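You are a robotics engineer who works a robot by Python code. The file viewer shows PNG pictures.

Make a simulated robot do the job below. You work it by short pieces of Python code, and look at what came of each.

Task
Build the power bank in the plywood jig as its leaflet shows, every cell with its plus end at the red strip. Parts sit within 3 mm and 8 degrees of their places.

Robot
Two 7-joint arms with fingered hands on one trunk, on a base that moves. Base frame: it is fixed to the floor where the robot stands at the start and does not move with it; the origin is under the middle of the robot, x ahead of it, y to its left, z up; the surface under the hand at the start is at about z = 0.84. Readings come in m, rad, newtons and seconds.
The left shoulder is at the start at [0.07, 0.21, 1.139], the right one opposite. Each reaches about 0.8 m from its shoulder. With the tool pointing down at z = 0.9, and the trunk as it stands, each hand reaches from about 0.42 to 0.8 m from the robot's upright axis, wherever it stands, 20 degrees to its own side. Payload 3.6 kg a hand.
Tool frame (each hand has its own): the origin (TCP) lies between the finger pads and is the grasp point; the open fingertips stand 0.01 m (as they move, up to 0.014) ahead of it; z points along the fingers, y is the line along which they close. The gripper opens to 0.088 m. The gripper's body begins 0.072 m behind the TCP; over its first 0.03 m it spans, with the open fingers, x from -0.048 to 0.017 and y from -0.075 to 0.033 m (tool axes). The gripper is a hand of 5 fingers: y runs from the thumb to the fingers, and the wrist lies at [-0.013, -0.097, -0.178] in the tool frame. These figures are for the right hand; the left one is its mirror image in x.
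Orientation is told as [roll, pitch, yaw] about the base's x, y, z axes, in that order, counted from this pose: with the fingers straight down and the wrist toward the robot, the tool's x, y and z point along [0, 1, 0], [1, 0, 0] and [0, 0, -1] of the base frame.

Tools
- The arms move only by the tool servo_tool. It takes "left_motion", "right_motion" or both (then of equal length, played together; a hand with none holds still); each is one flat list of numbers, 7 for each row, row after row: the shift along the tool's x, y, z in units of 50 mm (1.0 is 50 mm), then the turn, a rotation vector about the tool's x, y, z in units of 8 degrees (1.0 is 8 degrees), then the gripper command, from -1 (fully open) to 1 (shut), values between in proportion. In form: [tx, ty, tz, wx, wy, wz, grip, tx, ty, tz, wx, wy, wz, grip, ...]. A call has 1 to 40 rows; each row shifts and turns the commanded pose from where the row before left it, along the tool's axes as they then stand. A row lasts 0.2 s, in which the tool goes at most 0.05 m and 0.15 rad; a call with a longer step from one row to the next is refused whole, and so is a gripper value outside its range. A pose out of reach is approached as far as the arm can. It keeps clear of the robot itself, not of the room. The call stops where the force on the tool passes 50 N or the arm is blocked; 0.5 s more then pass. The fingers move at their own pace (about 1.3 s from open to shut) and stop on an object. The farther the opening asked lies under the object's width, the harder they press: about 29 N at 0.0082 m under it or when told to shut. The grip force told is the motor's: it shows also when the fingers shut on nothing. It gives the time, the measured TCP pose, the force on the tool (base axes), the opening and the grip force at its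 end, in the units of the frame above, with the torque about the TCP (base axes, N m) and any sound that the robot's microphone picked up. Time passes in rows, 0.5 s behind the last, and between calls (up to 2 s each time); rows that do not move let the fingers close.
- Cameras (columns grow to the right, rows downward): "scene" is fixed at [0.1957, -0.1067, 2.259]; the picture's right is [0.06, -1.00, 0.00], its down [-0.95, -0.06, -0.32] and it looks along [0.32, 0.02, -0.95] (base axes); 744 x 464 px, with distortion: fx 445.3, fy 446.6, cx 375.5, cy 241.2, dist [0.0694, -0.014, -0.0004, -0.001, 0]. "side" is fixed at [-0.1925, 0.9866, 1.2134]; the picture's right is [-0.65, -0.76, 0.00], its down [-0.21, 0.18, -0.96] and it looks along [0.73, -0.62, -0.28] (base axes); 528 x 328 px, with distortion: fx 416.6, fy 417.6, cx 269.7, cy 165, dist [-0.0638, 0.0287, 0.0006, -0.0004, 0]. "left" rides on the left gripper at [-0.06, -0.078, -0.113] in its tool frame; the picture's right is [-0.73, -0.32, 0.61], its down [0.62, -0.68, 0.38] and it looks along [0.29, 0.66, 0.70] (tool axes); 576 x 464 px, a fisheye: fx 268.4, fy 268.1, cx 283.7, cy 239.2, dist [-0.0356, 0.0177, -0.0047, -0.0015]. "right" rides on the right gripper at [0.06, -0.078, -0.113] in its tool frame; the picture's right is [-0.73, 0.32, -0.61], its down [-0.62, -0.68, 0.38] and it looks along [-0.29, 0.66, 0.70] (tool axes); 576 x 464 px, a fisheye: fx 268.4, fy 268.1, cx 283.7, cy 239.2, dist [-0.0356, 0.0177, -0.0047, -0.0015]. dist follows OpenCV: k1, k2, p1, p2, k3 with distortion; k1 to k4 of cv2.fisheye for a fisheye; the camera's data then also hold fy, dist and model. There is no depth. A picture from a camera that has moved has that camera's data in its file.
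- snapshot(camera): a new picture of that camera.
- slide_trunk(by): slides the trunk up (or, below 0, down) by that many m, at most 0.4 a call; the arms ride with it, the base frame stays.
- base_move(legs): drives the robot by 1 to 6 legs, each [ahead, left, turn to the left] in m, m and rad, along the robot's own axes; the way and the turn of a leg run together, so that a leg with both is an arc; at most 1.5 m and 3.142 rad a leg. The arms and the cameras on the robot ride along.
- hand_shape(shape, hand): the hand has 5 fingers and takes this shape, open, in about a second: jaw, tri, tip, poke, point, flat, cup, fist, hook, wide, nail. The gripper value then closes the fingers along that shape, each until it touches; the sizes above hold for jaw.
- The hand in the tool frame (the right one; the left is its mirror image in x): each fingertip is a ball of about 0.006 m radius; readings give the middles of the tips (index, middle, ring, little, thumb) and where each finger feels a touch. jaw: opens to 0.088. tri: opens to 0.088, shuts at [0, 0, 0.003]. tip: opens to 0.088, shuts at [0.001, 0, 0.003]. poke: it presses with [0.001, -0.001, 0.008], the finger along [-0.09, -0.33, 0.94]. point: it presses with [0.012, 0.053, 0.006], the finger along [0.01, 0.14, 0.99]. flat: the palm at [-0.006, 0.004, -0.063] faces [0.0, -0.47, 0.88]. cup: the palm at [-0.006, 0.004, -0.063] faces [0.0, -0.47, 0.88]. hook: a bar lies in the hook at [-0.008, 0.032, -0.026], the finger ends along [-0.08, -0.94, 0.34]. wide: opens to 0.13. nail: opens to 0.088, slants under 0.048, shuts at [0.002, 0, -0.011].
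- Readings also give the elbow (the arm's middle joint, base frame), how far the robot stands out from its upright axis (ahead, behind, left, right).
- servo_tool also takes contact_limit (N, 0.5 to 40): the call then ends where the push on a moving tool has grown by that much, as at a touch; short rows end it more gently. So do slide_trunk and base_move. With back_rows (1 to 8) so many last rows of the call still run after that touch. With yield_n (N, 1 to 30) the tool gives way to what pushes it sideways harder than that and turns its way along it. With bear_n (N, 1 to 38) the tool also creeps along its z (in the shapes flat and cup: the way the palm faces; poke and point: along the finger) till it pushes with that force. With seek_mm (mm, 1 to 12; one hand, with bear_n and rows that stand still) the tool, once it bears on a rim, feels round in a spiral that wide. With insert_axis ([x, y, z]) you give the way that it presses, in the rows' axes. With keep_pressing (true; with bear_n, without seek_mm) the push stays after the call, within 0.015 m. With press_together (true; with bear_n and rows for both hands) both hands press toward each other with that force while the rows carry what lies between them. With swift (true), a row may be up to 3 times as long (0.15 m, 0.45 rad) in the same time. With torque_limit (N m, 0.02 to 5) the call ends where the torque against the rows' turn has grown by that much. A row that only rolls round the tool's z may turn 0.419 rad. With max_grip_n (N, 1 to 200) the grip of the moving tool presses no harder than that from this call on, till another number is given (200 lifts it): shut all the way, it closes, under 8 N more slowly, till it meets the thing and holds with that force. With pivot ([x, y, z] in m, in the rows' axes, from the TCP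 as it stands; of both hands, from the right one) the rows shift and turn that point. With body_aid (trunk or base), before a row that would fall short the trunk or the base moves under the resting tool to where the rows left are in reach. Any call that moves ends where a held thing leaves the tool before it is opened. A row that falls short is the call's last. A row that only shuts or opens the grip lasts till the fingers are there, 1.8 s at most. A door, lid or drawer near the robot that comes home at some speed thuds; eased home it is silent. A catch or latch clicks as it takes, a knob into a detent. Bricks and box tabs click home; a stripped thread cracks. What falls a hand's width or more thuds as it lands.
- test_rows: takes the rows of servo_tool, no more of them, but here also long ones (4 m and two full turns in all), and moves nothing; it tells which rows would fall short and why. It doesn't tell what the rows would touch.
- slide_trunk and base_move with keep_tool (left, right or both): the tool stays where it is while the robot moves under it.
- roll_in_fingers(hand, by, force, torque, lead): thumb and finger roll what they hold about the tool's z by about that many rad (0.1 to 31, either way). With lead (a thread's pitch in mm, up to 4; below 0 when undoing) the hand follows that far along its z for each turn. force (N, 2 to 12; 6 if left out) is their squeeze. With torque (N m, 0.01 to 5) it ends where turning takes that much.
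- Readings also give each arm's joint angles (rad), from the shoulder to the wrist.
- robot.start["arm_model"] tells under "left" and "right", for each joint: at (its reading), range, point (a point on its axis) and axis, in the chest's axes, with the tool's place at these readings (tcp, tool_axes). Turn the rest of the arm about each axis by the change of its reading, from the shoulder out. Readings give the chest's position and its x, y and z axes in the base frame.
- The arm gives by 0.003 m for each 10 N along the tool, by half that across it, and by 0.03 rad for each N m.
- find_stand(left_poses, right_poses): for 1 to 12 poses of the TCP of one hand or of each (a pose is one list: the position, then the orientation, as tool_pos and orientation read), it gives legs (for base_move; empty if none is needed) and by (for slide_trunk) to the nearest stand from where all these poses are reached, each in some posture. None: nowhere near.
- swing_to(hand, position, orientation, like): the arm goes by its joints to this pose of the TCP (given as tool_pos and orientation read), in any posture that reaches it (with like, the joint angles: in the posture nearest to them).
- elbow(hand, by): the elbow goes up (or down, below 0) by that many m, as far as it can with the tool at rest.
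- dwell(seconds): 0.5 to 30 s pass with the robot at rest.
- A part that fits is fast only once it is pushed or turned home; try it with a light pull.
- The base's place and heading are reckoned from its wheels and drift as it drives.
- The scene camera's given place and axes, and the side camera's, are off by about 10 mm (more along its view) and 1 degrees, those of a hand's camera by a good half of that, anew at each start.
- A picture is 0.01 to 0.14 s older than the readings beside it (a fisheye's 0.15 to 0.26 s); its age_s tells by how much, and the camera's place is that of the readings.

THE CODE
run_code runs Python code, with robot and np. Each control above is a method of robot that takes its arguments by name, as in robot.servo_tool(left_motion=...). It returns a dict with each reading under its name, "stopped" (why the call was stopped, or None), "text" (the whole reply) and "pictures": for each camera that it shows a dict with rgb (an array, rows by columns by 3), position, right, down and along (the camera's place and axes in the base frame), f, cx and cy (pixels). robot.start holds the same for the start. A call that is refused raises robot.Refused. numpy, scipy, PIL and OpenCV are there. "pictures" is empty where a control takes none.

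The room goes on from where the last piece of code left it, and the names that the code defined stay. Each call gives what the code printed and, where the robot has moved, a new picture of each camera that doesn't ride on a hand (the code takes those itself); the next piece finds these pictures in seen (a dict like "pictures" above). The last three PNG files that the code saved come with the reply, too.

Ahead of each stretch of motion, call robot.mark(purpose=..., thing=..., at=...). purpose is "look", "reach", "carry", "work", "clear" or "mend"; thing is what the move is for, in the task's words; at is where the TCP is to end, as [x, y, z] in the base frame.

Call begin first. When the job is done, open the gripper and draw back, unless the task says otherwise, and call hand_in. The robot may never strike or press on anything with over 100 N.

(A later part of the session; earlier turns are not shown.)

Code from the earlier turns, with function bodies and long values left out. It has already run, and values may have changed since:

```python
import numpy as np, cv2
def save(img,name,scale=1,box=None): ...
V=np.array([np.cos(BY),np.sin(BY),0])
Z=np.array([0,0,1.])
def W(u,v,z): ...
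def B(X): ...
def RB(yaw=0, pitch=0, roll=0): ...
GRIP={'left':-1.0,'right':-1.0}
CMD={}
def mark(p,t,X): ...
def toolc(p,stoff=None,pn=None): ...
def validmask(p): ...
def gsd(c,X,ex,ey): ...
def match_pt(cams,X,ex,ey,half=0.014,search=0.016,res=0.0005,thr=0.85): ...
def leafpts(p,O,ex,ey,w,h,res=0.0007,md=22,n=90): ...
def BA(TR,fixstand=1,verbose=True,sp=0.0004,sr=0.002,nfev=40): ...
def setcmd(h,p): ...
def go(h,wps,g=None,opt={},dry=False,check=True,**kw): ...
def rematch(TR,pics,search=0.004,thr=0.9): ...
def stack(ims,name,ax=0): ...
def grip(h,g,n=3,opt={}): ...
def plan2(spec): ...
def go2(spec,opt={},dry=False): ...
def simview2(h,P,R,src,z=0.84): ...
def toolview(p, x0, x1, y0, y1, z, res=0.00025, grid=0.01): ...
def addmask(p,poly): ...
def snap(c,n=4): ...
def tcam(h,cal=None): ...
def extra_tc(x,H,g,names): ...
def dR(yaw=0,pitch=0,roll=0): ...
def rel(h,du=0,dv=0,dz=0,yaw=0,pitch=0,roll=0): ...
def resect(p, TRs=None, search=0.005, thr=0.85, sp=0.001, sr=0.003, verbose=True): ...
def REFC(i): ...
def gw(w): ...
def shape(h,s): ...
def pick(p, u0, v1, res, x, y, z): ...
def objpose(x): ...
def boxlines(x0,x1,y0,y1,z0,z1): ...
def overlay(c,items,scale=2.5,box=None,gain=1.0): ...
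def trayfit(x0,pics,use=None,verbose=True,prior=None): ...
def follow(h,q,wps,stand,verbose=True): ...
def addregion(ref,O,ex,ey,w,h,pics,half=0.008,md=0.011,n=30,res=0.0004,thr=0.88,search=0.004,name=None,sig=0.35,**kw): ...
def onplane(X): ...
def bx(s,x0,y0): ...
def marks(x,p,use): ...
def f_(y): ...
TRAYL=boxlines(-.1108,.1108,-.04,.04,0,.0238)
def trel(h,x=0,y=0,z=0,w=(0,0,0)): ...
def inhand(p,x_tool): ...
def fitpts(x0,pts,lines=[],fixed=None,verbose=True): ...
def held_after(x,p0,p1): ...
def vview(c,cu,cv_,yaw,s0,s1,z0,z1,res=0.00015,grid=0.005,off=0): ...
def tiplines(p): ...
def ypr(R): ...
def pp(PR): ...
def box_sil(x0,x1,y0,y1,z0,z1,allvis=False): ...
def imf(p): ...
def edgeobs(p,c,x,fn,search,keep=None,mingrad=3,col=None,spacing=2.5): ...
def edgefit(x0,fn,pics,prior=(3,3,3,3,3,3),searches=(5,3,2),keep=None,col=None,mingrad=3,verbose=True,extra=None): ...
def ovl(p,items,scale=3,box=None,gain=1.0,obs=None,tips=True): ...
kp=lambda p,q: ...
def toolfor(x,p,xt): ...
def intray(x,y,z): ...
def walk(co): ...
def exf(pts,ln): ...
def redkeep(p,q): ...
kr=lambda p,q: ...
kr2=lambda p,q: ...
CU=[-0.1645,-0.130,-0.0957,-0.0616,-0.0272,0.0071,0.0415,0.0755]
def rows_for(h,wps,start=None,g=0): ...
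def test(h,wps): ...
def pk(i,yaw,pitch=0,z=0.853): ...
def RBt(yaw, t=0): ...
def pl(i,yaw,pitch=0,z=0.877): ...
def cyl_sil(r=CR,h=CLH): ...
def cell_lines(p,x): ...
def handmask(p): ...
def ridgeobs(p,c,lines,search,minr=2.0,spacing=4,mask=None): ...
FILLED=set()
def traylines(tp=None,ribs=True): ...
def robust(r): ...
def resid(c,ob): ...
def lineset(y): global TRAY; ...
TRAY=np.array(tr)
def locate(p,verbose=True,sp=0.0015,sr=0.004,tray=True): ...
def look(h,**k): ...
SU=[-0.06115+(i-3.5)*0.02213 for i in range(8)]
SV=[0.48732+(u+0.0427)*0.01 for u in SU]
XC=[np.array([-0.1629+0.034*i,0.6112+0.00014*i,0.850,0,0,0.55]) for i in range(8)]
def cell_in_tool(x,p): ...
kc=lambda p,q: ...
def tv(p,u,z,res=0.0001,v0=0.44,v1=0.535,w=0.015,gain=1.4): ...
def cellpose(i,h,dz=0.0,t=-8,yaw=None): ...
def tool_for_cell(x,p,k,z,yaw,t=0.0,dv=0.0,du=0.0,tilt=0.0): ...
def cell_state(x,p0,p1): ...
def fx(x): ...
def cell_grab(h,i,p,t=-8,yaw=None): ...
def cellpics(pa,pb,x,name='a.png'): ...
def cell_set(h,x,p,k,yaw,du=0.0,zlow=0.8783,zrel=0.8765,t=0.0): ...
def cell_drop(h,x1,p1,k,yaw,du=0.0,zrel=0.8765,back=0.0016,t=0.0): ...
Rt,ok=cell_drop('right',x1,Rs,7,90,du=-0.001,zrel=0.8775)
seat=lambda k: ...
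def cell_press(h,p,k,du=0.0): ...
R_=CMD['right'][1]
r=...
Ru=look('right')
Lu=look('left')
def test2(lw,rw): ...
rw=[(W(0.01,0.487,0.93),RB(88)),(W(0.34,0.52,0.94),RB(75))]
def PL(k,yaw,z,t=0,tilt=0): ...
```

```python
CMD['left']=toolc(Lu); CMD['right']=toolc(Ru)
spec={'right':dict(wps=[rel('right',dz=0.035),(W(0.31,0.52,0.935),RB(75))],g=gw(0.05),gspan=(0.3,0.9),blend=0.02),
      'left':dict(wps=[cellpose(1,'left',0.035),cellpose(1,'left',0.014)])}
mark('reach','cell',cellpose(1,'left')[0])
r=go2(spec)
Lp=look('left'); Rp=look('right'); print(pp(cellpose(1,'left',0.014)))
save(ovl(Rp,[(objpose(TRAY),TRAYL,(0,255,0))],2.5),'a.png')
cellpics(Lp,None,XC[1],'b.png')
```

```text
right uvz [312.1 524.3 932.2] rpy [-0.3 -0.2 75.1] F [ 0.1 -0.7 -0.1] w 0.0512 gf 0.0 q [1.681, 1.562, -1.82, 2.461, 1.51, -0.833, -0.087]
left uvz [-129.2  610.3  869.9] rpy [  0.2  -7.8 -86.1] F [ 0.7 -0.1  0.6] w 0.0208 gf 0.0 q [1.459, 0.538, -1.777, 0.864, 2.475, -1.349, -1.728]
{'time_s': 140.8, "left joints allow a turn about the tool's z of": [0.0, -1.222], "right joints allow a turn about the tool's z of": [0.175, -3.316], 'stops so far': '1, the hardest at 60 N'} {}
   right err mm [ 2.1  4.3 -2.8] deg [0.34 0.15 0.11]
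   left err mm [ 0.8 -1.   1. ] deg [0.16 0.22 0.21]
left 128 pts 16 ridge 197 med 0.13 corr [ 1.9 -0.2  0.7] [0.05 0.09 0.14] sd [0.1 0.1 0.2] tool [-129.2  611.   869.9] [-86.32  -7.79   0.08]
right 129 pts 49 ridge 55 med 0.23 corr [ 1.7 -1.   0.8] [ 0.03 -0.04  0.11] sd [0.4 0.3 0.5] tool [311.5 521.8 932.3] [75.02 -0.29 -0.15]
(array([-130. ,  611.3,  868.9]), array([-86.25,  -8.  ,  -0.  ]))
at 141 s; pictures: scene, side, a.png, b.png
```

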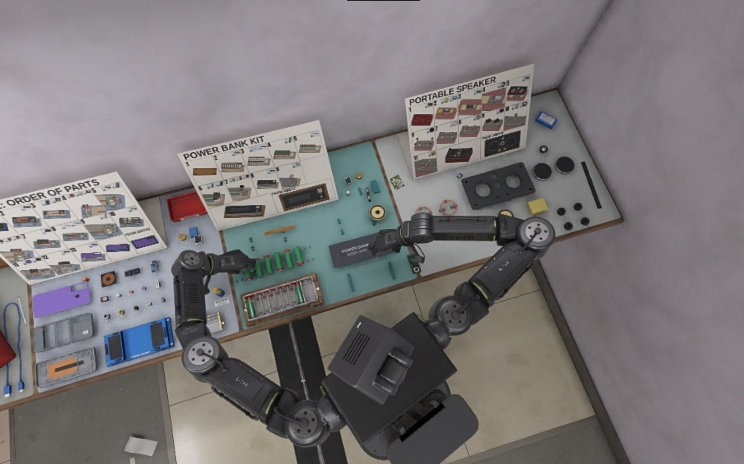

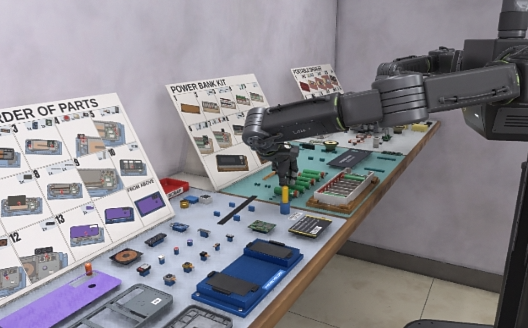

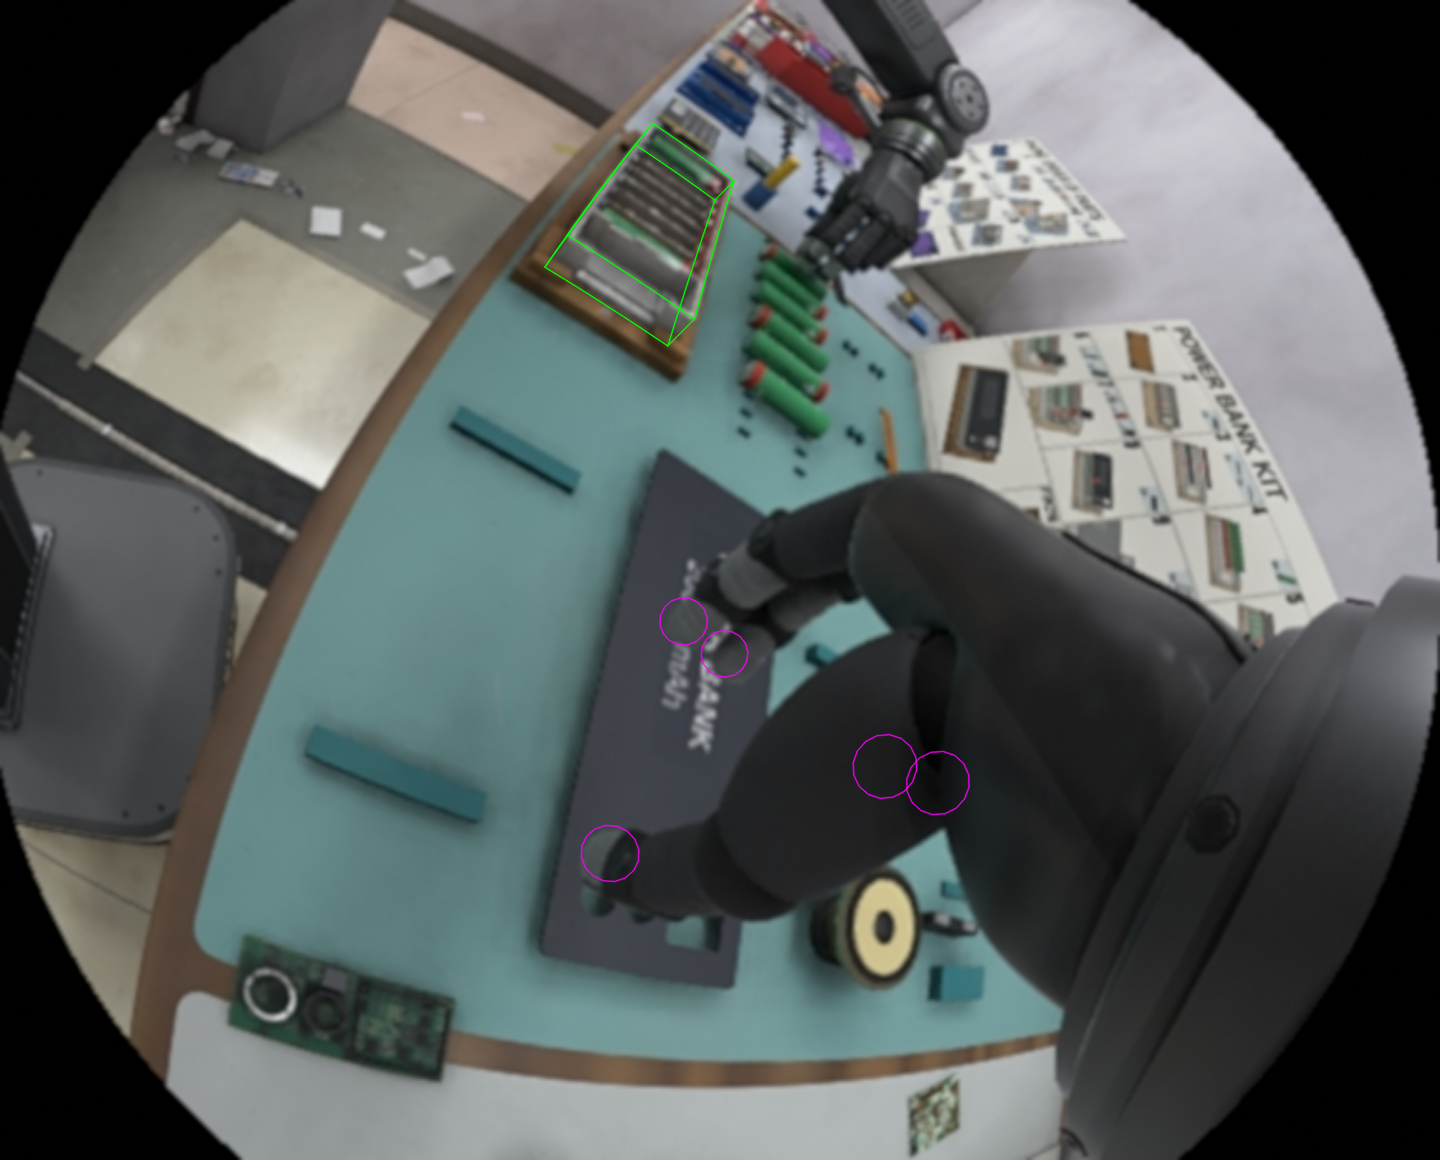

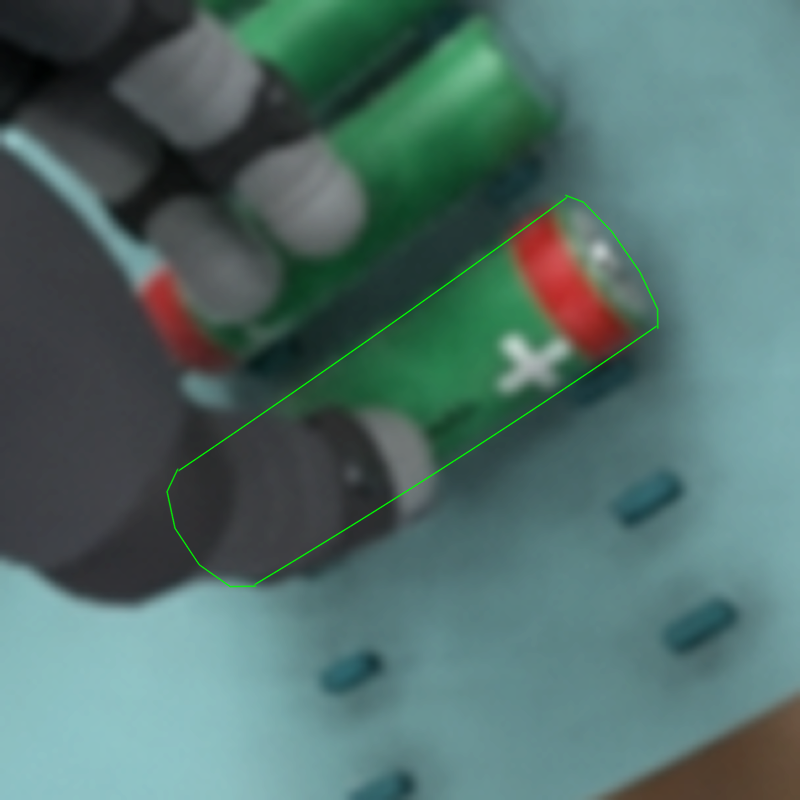

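```python
def cell_carry(h,i,pq,k,yaw,via=None):
    Tt=tool_for_cell(XC[i],pq,k,0.888,yaw,dv=0.0015,tilt=4)
    CMD[h]=toolc(pq); Pg,Rg=CMD[h]
    y0=ypr(Rg)[0]
    if abs(y0-yaw)>100:
        Pm=(Pg+Tt[0])/2; Pm=Pm+Z*(0.908-B(Pm)[2])
        sg=np.sign(yaw-y0)
        wps=[(Pg+Z*0.040,RB(y0+sg*6,-4)),(Pm,RB(0)),(Tt[0]+Z*0.010+V*0.008,dR(-sg*8)@Tt[1]),Tt]
    else:
        wps=[(Pg+Z*0.042,RB(y0,-4)),(Tt[0]+Z*0.008+V*0.03,Tt[1]),Tt]
    mark('carry','cell',W(SU[k],SV[k],0.882))
    r=go(h,wps,blend=0.015,step=0.03,astep=0.135)
    p=look(h); x=cell_state(XC[i],pq,p); print(fx(x),'slot',round(SU[k]*1000,1),round(SV[k]*1000,1))
    return p,x
Lq=cell_grab('left',1,Lp)
Lr,xh=cell_carry('left',1,Lq,1,90)
Rr_=look('right'); cellpics(Lr,Rr_,xh)
```

```text
left uvz [-130.8  611.   853.8] rpy [ -0.1  -8.3 -86.1] F [ 0.2  0.6 -0.3] w 0.0208 gf 0.1 q [1.421, 0.511, -1.763, 0.806, 2.475, -1.361, -1.763]
{'time_s': 142.2, "left joints allow a turn about the tool's z of": [0.0, -1.222], 'stops so far': '1, the hardest at 60 N'} {}
  err mm [-0.8 -0.3 -1.1] deg [-0.04 -0.31  0.18]
left uvz [-130.7  610.8  853.8] rpy [ -0.1  -8.3 -86.1] F [ 1.   0.4 -0.2] w 0.0133 gf 7.9 q [1.421, 0.511, -1.763, 0.806, 2.473, -1.36, -1.763]
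{'time_s': 143.5, "left joints allow a turn about the tool's z of": [0.0, -1.222], 'stops so far': '1, the hardest at 60 N'} {'left_mean force': [0.01, -0.41, 0.22], 'left_touch': [[-0.007, 0.0089, 0.0034], [0.0081, 0.0095, 0.0037], None, None, [-0.0005, -0.0079, 0.0043]], 'right_mean force': [0.03, 0.02, -0.13]}
  tips [[-0.0071, 0.0131, 0.0034], [0.0082, 0.0145, 0.0033], [0.0208, -0.0062, -0.0512], [0.0305, -0.0073, -0.0554], [-0.0001, -0.0132, 0.0016]]
left 130 pts 16 ridge 194 med 0.15 corr [ 1.2  0.3 -0.6] [0.02 0.08 0.09] sd [0.1 0.1 0.2] tool [-130.5  610.9  854.4] [-86.29  -8.27  -0.13]
left uvz [-113.4  486.1  890.5] rpy [-3.8  0.2 93.9] F [ 0.2  0.3 -0.4] w 0.013 gf 7.7 q [2.073, 0.412, -2.429, 2.053, 1.426, -1.393, 2.836]
{'time_s': 149.2, "left joints allow a turn about the tool's z of": [1.92, -0.524], 'stops so far': '1, the hardest at 60 N'} {'left_touch': [[-0.0067, 0.0092, 0.0037], [0.0088, 0.0092, 0.0046], None, None, [-0.0006, -0.0091, 0.0041]]}
  err mm [ 2.1 -2.1 -2.1] deg [0.14 0.1  0.21]
left 131 pts 22 ridge 174 med 0.09 corr [ 1.4 -0.9  0.2] [-0.32 -0.04 -0.03] sd [0.1 0.1 0.1] tool [-114.4  485.7  892.7] [93.54  0.57 -3.72]
[-115.3  485.6  888.1    4.1    0.     0.4] slot -116.5 486.6
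right 132 pts 49 ridge 44 med 0.22 corr [ 1.7 -1.3  0.8] [ 0.04 -0.04  0.12] sd [0.4 0.3 0.5] tool [311.8 521.9 932.2] [75.02 -0.31 -0.15]
at 149 s; pictures: scene, side, a.png
```

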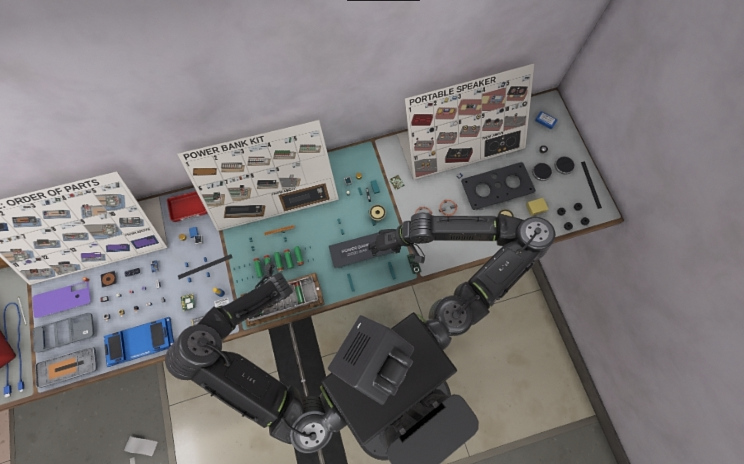

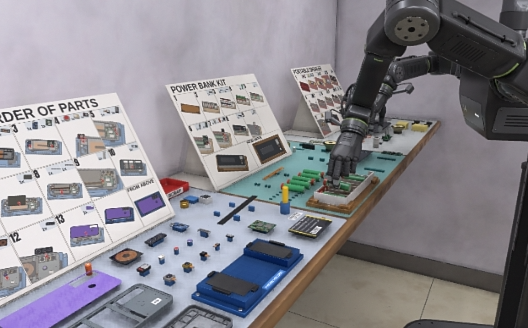

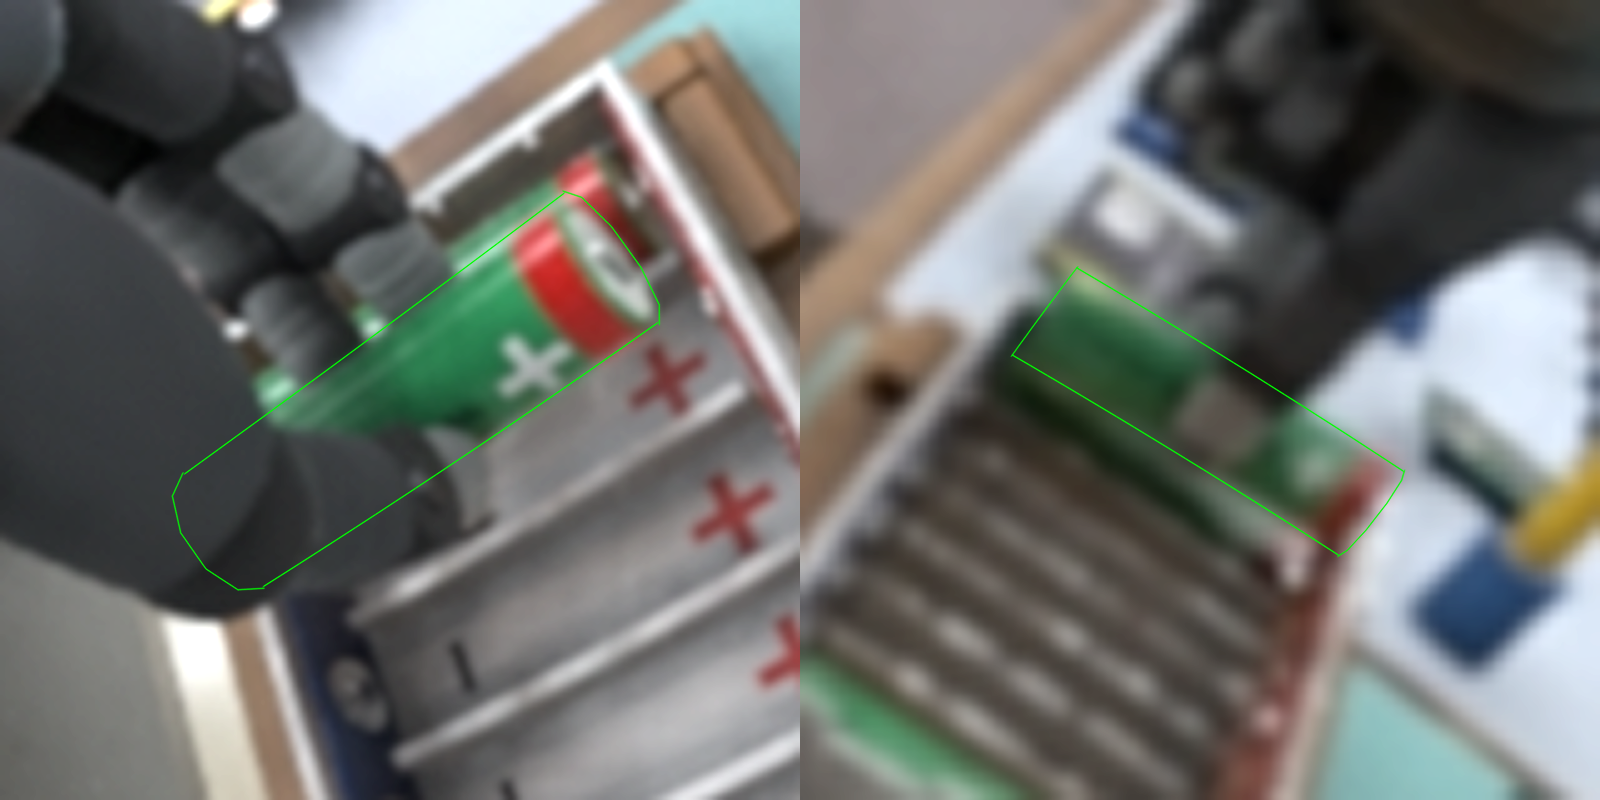

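```python
def cell_place(h,x,p,k,yaw):
    p1,x1=cell_set(h,x,p,k,yaw)
    d=x1[1]-SV[k]
    if x1[2]>0.8805 or not -0.0045<d<0.0008: print('unexpected'); return p1,False
    back=float(np.clip(-0.0009-d,0.0,0.0017))
    return cell_drop(h,x1,p1,k,yaw,zrel=0.877,back=back)
Lt,ok=cell_place('left',xh,Lr,1,90)
Rt=look('right'); cellpics(Lt,Rt,seat(1)); print(ok)
```

```text
left uvz [-114.5  486.9  881.7] rpy [-3.7  0.1 94.1] F [-0.7  2.7 -0.1] w 0.0134 gf 8.3 q [2.087, 0.363, -2.487, 2.044, 1.442, -1.333, 2.862]
{'time_s': 151.1, "left joints allow a turn about the tool's z of": [1.92, -0.349], 'stops so far': '1, the hardest at 60 N'} {'left_touch': [[-0.0072, 0.0095, 0.0039], [0.0069, 0.0094, 0.004], None, None, [-0.0009, -0.0095, 0.0046]]}
  err mm [ 1.1  3.8 -1.2] deg [0.08 0.26 0.38]
left 133 pts 20 ridge 170 med 0.08 corr [ 1.  -1.6  0.1] [-0.24  0.08  0.06] sd [0.1 0.1 0.1] tool [-114.5  485.5  882.2] [94.11  0.38 -3.58]
touch [-115.5  485.4  877.6    3.9    0.     1. ] dv -1.2 du 1.0 False
left uvz [-116.9  487.4  881.4] rpy [-0.2 -0.3 93.8] F [1.8 5.  1.4] w 0.0142 gf 7.7 q [2.077, 0.354, -2.48, 2.004, 1.491, -1.353, 2.784]
{'time_s': 152.2, "left joints allow a turn about the tool's z of": [1.92, -0.524], 'stops so far': '1, the hardest at 60 N'} {'left_touch': [[-0.0072, 0.0099, 0.0033], [0.0069, 0.0079, 0.0031], None, None, [-0.0024, -0.0088, 0.0041]]}
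  err mm [-1.3  1.3 -0.2] deg [0.06 0.38 0.09]
left 134 pts 18 ridge 172 med 0.06 corr [ 0.2 -1.7 -0.7] [-0.14  0.03  0.11] sd [0.1 0.1 0.1] tool [-116.4  485.   882.1] [93.64 -0.15 -0.09]
level [-117.4  484.6  877.5    0.4    0.     0.5] moved dv -0.8 du -0.9
right 135 pts 49 ridge 53 med 0.21 corr [ 1.8 -0.8 -0.4] [0.03 0.04 0.13] sd [0.4 0.3 0.5] tool [312.1 522.2 932.2] [75.   -0.3  -0.08]
False
at 152 s; pictures: scene, side, a.png
```

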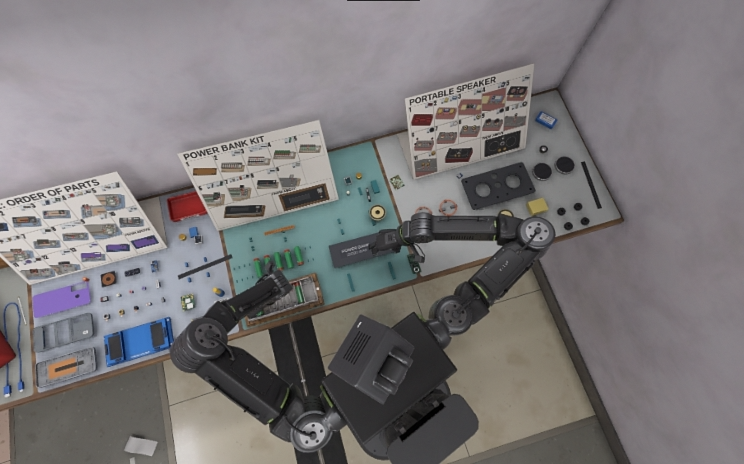

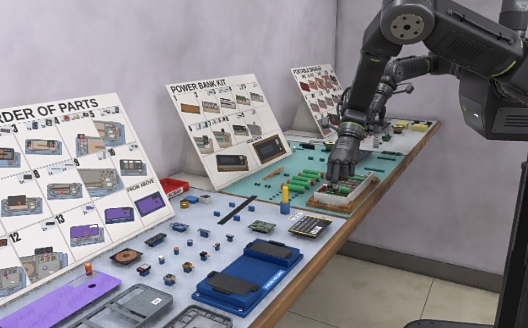

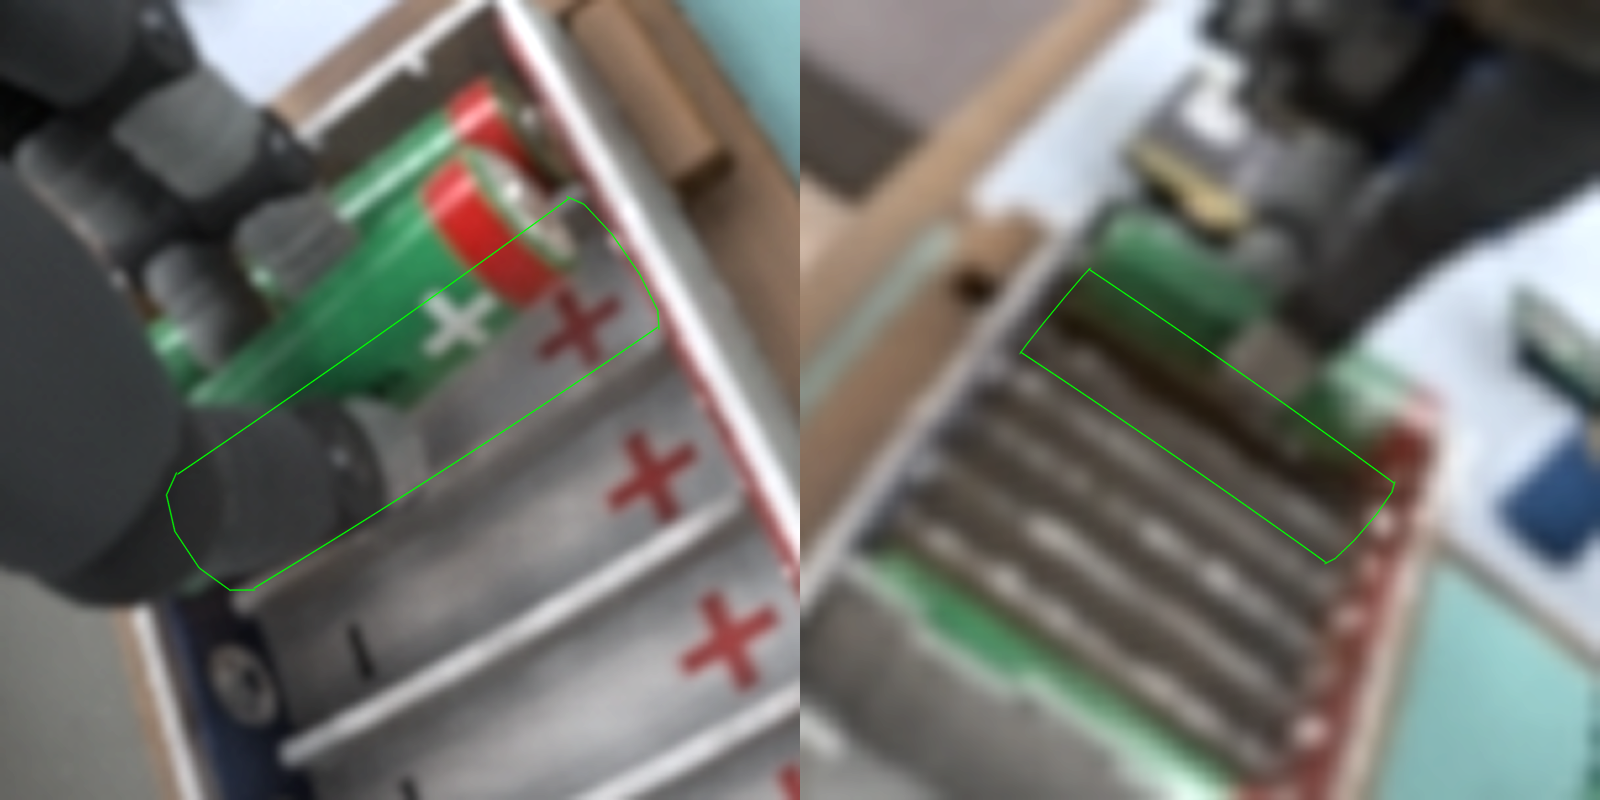

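```python
r=go('left',[rel('left',dv=0.0024,du=0.0004)],nmin=1)
p2=look('left'); x2=cell_state(xh,Lr,p2); print(fx(x2))
if -0.0022<x2[1]-SV[1]<0.0012:
    r=grip('left',gw(0.021),1)
Lt=look('left'); Rt=look('right'); cellpics(Lt,Rt,seat(1))
```

```text
left uvz [-115.9  488.6  880.1] rpy [-0.2 -0.3 93.8] F [ 0.9  1.8 -0.6] w 0.0142 gf 8.2 q [2.072, 0.351, -2.478, 1.995, 1.494, -1.354, 2.779]
{'time_s': 152.8, "left joints allow a turn about the tool's z of": [1.92, -0.524], 'stops so far': '1, the hardest at 60 N'} {'left_touch': [[-0.0065, 0.0092, 0.0035], [0.0069, 0.0087, 0.0026], None, None, [-0.0011, -0.0094, 0.0038]]}
  err mm [-0.8  0.2 -1.5] deg [0.06 0.38 0.09]
left 136 pts 20 ridge 174 med 0.08 corr [-1.2 -2.   0.8] [-0.34  0.    0.14] sd [0.1 0.1 0.1] tool [-116.3  485.3  881.7] [93.71 -0.02 -0.09]
[-117.3  485.   877.1    0.4    0.     0.6]
left uvz [-115.7  488.8  880.2] rpy [-0.2 -0.3 93.8] F [-1.   1.   0.3] w 0.0216 gf 0.0 q [2.072, 0.349, -2.478, 1.993, 1.494, -1.353, 2.777]
{'time_s': 154.3, "left joints allow a turn about the tool's z of": [1.92, -0.524], 'stops so far': '1, the hardest at 60 N'} {'left_mean force': [0.43, 0.01, -0.1], 'right_mean force': [0.1, 0.05, 0.01]}
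  tips [[-0.0065, 0.0158, 0.0029], [0.0066, 0.016, 0.0031], [0.0206, -0.006, -0.0475], [0.0294, -0.0071, -0.0531], [0.0001, -0.0174, 0.0023]]
left 137 pts 19 ridge 175 med 0.09 corr [-0.6 -2.1  0.5] [-0.32  0.13  0.14] sd [0.1 0.1 0.1] tool [-115.9  486.1  881.5] [93.63 -0.08  0.01]
right 138 pts 49 ridge 48 med 0.21 corr [ 1.6 -0.8 -0.5] [0.02 0.   0.14] sd [0.4 0.3 0.5] tool [311.9 521.7 932.4] [75.02 -0.29 -0.14]
at 154 s; pictures: scene, side, a.png
```

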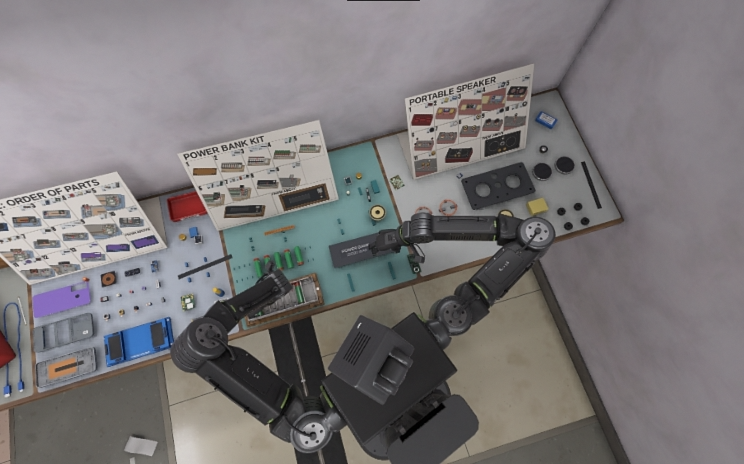

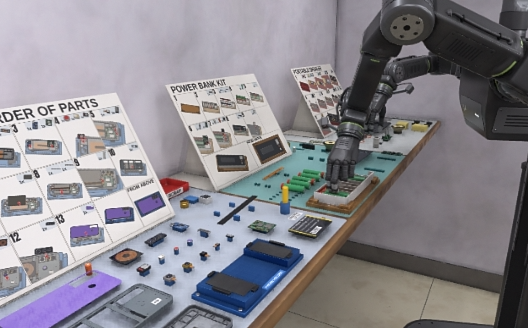

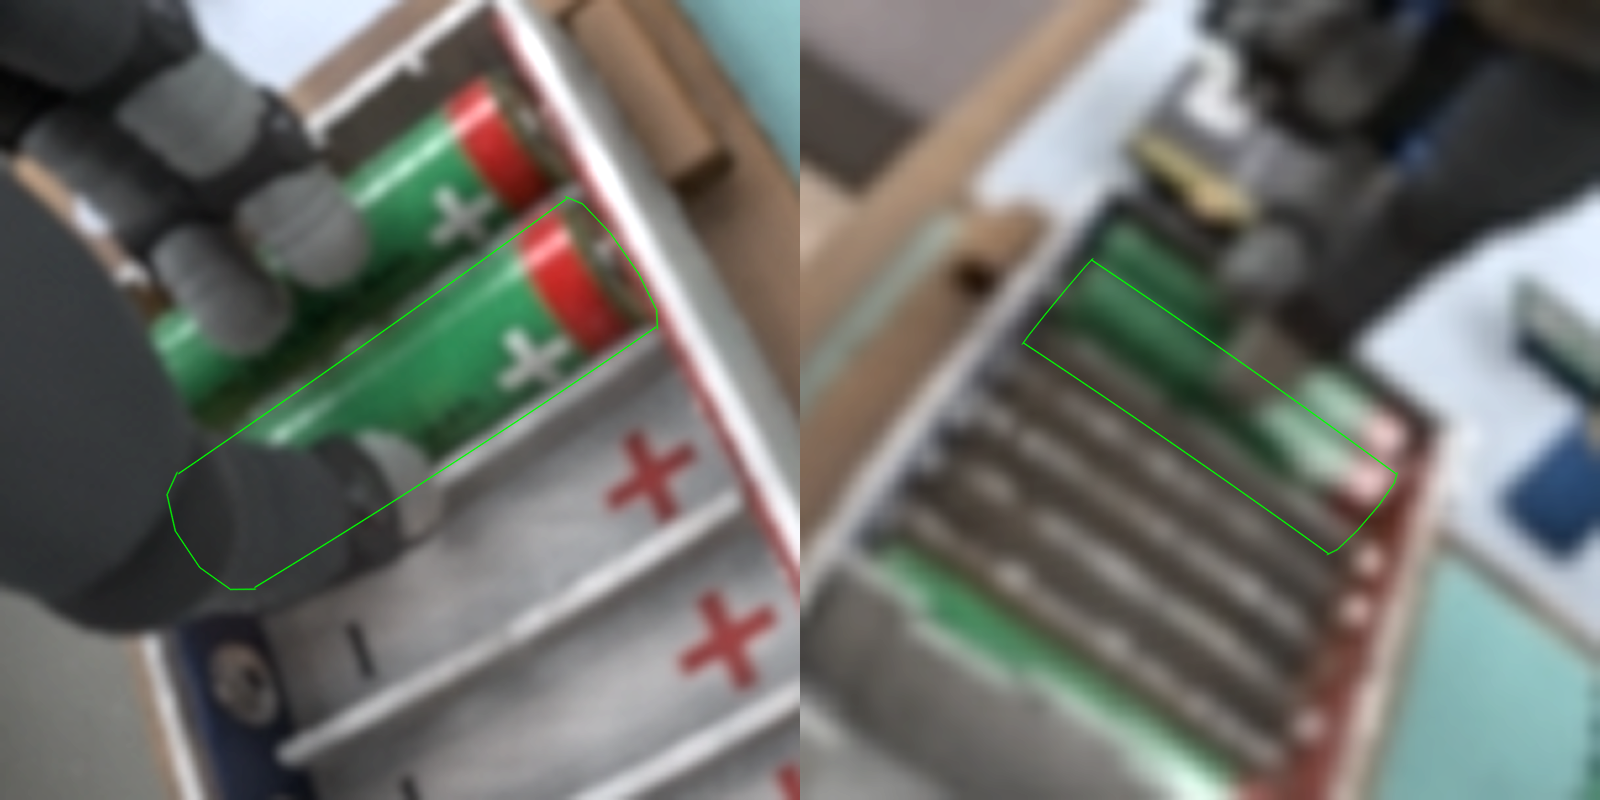

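```python
def cell_press(h,p,k,du=0.0):
    CMD[h]=toolc(p); R=CMD[h][1]; z0=0.8855
    mark('work','cell',W(SU[k]+du,SV[k],0.879))
    r=go(h,[(W(SU[k]+du,SV[k],z0),R)],g=gw(0.003),nmin=2)
    r=go(h,[(W(SU[k]+du,SV[k],0.872),R)],opt=dict(contact_limit=8),step=0.004)
    FILLED.add(k); print('HEARD',r.get('heard'))
    return r
r=cell_press('left',Lt,1)
Lu=look('left'); cellpics(Lu,None,seat(1))
CMD['left']=toolc(Lu)
for yw,t in [(90,-8),(86,-8),(86,-5),(84,-8),(90,-4)]:
    print(yw,t,test('left',[rel('left',dz=0.03),cellpose(6,'left',0.05,t,yw),cellpose(6,'left',0.0,t,yw),cellpose(6,'left',0.05,t,yw),(W(0.02,0.54,0.91),RB(0)),PL(6,-90,0.90,0,-4),PL(6,-90,0.877)])[:200])
```

```text
left uvz [-117.5  487.4  884.4] rpy [-0.2 -0.3 93.7] F [ 0.1  0.3 -0.6] w 0.0084 gf 3.4 q [2.11, 0.323, -2.513, 1.998, 1.525, -1.314, 2.772]
{'time_s': 155.4, "left joints allow a turn about the tool's z of": [1.92, -0.698], 'stops so far': '1, the hardest at 60 N'} {}
  err mm [-1.   0.8 -1.1] deg [0.22 0.28 0.04]
STOPPED stopped in row 5 (left hand): the force on the tool changed by as much as was asked; the commanded pose now lies on the row's line, as far along as the tool got
left uvz [-116.5  489.   877.8] rpy [-0.1 -0.5 93.7] F [ 0.6 -1.   5.3] w 0.0021 gf 0.0 q [2.089, 0.318, -2.515, 1.984, 1.515, -1.312, 2.777]
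{'time_s': 157.0, "left joints allow a turn about the tool's z of": [1.92, -0.524], 'heard': 'snap', 'stops so far': '1, the hardest at 60 N', 'stopped in row 5 (left hand)': "the force on the tool changed by as much as was asked; the commanded pose now lies on the row's line, as far along as the tool got"} {'left_touch': [None, [0.0113, 0.0034, 0.0086], None, None, None]}
  err mm [0.  2.4 5.8] deg [0.1  0.38 0.1 ]
HEARD snap
left 139 pts 19 ridge 173 med 0.08 corr [-0.6 -1.6 -0. ] [-0.3   0.07  0.19] sd [0.1 0.1 0.1] tool [-116.8  486.7  878.5] [93.64 -0.14  0.05]
90 -8 left hand would fall short: row 2, 4 (row 2: the arm would meet the robot's body; short by 0.01 m and 0.0 rad; another posture of the arm reaches the last pose; with body_aid the robot looks for a pla
86 -8 left hand would fall short: row 4 (row 4: the arm would meet the robot's body; short by 0.005 m and 0.0 rad; another posture of the arm reaches the last pose; with body_aid the robot looks for a place
86 -5 every row is in reach
84 -8 every row is in reach
90 -4 every row is in reach
at 157 s; pictures: scene, side, a.png
```

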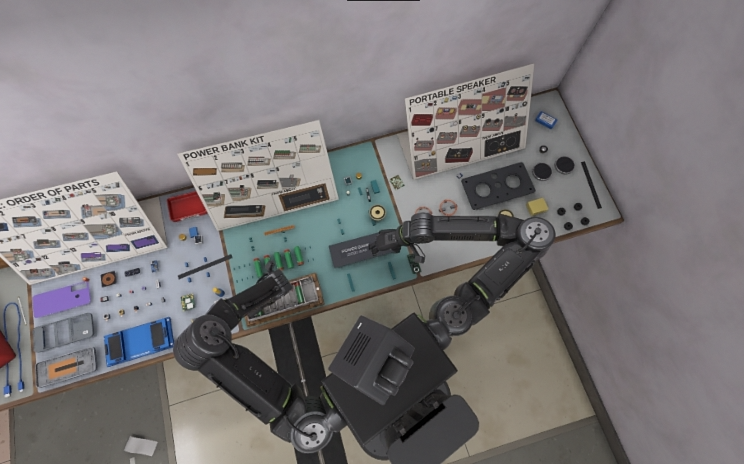

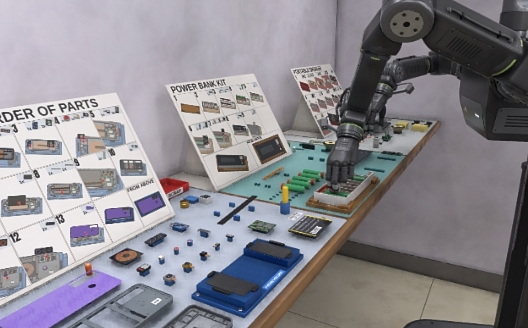

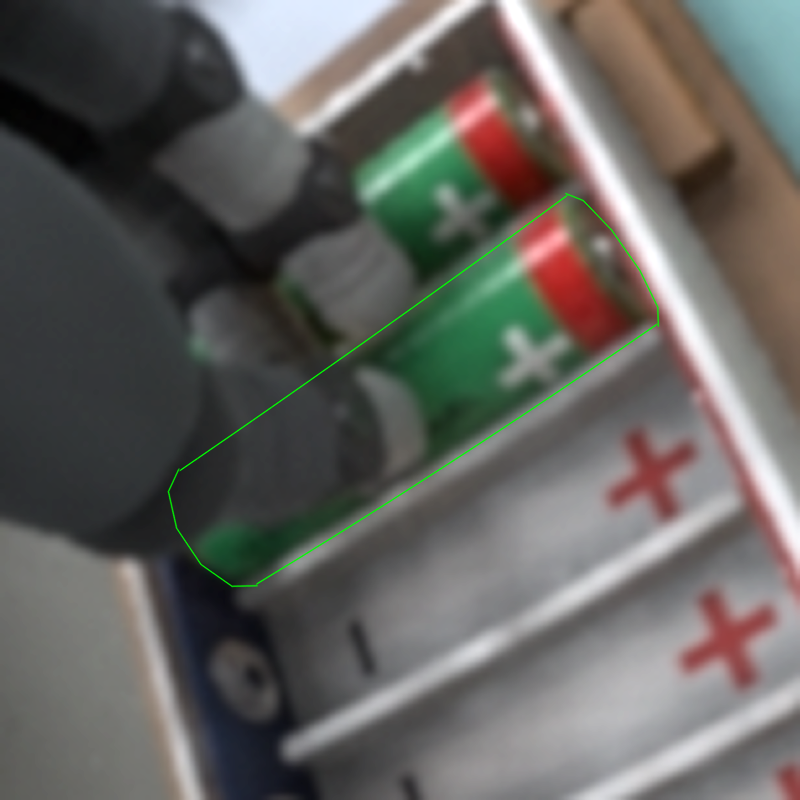

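```python
def cell_reach(h,i,p,t=-8,yaw=None):
    CMD[h]=toolc(p); P0_,R0_=CMD[h]
    A=cellpose(i,h,0.045,t*0.5,yaw); Bq=cellpose(i,h,0.014,t,yaw)
    mark('reach','cell',cellpose(i,h,0,t,yaw)[0])
    r=go(h,[(P0_+Z*0.024,R0_),A,Bq],g=gw(0.021),gspan=(0.2,0.7),blend=0.015,step=0.035)
    p=look(h); print('aim',pp(Bq)); return p
Lp=cell_reach('left',6,Lu,-6,86)
cellpics(Lp,None,XC[6])
CMD['left']=toolc(Lp)
for yw,t in [(88,-8),(87,-7),(86,-7),(86,-6)]:
    print(yw,t,test('left',[cellpose(6,'left',0.0,t,yw),cellpose(6,'left',0.04,-4,yw-6),(W(0.02,0.54,0.91),RB(0)),PL(6,-90,0.90,0,-4),PL(6,-90,0.877)])[:200])
```

```text
left uvz [ 42.8 613.  868.3] rpy [-0.3 -6.2 89.7] F [ 0.2 -0.3 -0.2] w 0.0183 gf 0.0 q [1.915, -0.33, -2.487, 1.258, 1.871, -1.408, 2.557]
{'time_s': 159.5, "left joints allow a turn about the tool's z of": [2.094, 0.0], 'stops so far': '1, the hardest at 60 N'} {}
  err mm [ 0.7  1.  -0.6] deg [ 0.34  0.19 -0.07]
left 140 pts 6 ridge 24 med 0.14 corr [ 0.9 -1.4  0.7] [-0.04  0.05  0.26] sd [0.5 0.3 0.2] tool [ 43.1 611.9 868.9] [89.65 -6.14 -0.25]
aim (array([ 42. , 612. , 868.9]), array([89.75, -6.  , -0.  ]))
88 -8 every row is in reach
87 -7 every row is in reach
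86 -7 every row is in reach
86 -6 every row is in reach
at 160 s; pictures: scene, side, a.png
```

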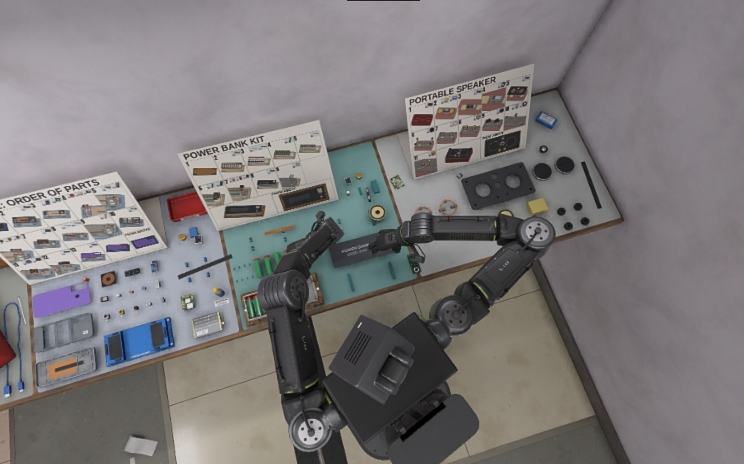

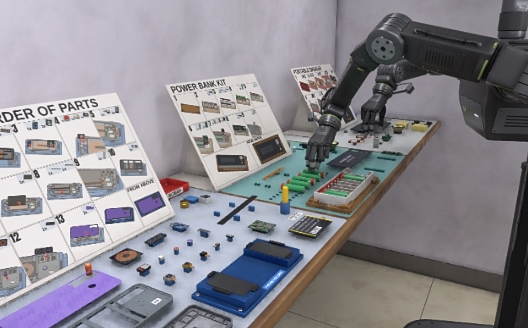

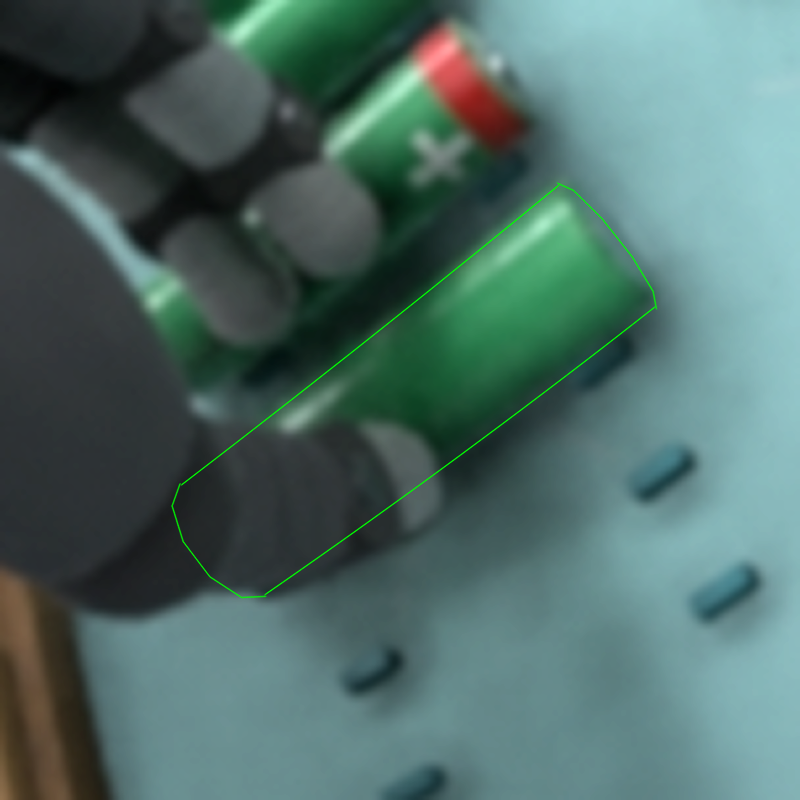

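```python
def cell_place(h,x,p,k,yaw):
    CMD[h]=toolc(p); zl=0.8783; dvc=-0.0028
    A=tool_for_cell(x,p,k,0.8835,yaw,dv=0.0015,tilt=4); Bq=tool_for_cell(x,p,k,zl,yaw,dv=0.0012,tilt=4); Cq=tool_for_cell(x,p,k,zl,yaw,dv=dvc,tilt=4)
    r=go(h,[A,Bq,Cq],opt=dict(contact_limit=2.5),step=0.0025,blend=0.001)
    Fv=np.array(r[h+'_ft_force'])@V
    p1=look(h); x1=cell_state(x,p,p1); d=x1[1]-SV[k]; print('touch',fx(x1),'dv',round(d*1000,1),'du',round((x1[0]-SU[k])*1000,1),'Fv',round(Fv,1),r['stopped'] is not None)
    if x1[2]>0.8805 or not -0.0045<d<0.001: print('unexpected'); return p1,False
    back=float(np.clip(-0.0010-d,-0.0008,0.0017))
    if not r['stopped'] and Fv>1.2: back+=float(np.clip(d-dvc,0,0.0012))
    CMD[h]=toolc(p1)
    r=go(h,[tool_for_cell(x1,p1,k,0.877,yaw,dv=d+back,tilt=0.5)],opt=dict(contact_limit=3),nmin=2)
    Fv=np.array(r[h+'_ft_force'])@V
    p2=look(h); x2=cell_state(x1,p1,p2); d=x2[1]-SV[k]; print('level',fx(x2),'dv',round(d*1000,1),'du',round((x2[0]-SU[k])*1000,1),'Fv',round(Fv,1))
    if not (-0.003<d<0.0009 and abs(x2[0]-SU[k])<0.0025 and x2[2]<0.8795 and abs(Fv)<4): return p2,False
    r=grip(h,gw(0.021),1)
    return look(h),True
Lq=cell_grab('left',6,Lp,-8,88)
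Lr,xh=cell_carry('left',6,Lq,6,-90)
Rr_=look('right'); cellpics(Lr,Rr_,xh)
```

```text
left uvz [ 41.4 611.7 853.6] rpy [-0.2 -8.1 91.8] F [1.1 0.3 0.9] w 0.0185 gf 0.0 q [1.887, -0.391, -2.564, 1.199, 1.934, -1.403, 2.559]
{'time_s': 160.9, "left joints allow a turn about the tool's z of": [2.094, 0.0], 'stops so far': '1, the hardest at 60 N'} {'left_touch': [None, [0.0067, 0.0314, 0.0011], None, None, None]}
  err mm [-0.8 -0.3 -1.3] deg [0.17 0.08 0.01]
left uvz [ 40.6 613.  853.2] rpy [-0.2 -8.1 91.7] F [0.9 0.  0.1] w 0.0132 gf 7.8 q [1.885, -0.393, -2.564, 1.199, 1.934, -1.401, 2.56]
{'time_s': 162.2, "left joints allow a turn about the tool's z of": [2.094, 0.0], 'stops so far': '1, the hardest at 60 N'} {'left_mean force': [-0.04, 0.16, 0.93], 'left_touch': [[-0.0068, 0.0084, 0.004], [0.0076, 0.0092, 0.0028], None, None, [-0.0005, -0.0088, 0.0013]], 'right_mean force': [-0.18, -0.12, 0.13]}
  tips [[-0.0069, 0.0128, 0.004], [0.0071, 0.0126, 0.0032], [0.0204, -0.0059, -0.0507], [0.0298, -0.0075, -0.0562], [-0.0002, -0.0132, 0.002]]
left 141 pts 3 ridge 6 med 0.05 corr [-0.1 -1.2 -0.7] [0.07 0.04 0.07] sd [0.6 0.5 0.3] tool [ 41.7 611.5 853.6] [91.68 -8.1  -0.16]
left uvz [ -5.6 490.7 891.4] rpy [  3.7  -0.1 -88.2] F [ 0.3 -0.5 -0.3] w 0.0133 gf 8.9 q [1.662, 0.82, -1.922, 1.909, 2.091, -0.841, -1.103]
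{'time_s': 167.9, "left joints allow a turn about the tool's z of": [2.269, -0.524], 'stops so far': '1, the hardest at 60 N'} {'left_touch': [[-0.0076, 0.0088, 0.0027], [0.0075, 0.0094, 0.0031], None, None, [0.0, -0.0093, 0.003]]}
  err mm [ 0.3  1.2 -0.3] deg [-0.24 -0.01  0.12]
left 142 pts 1 ridge 125 med 0.1 corr [ 1.2 -1.2  1.4] [ 0.09 -0.    0.64] sd [0.2 0.3 0.4] tool [ -5.6 490.8 892.7] [-87.79   0.05   3.64]
[ -5.6 490.5 888.9   3.6   0.    1.1] slot -5.8 487.7
right 143 pts 49 ridge 31 med 0.24 corr [ 0.3 -0.8  0.2] [0.11 0.06 0.16] sd [0.4 0.3 0.5] tool [311.5 521.9 932.3] [75.03 -0.28 -0.15]
at 168 s; pictures: scene, side, a.png
```

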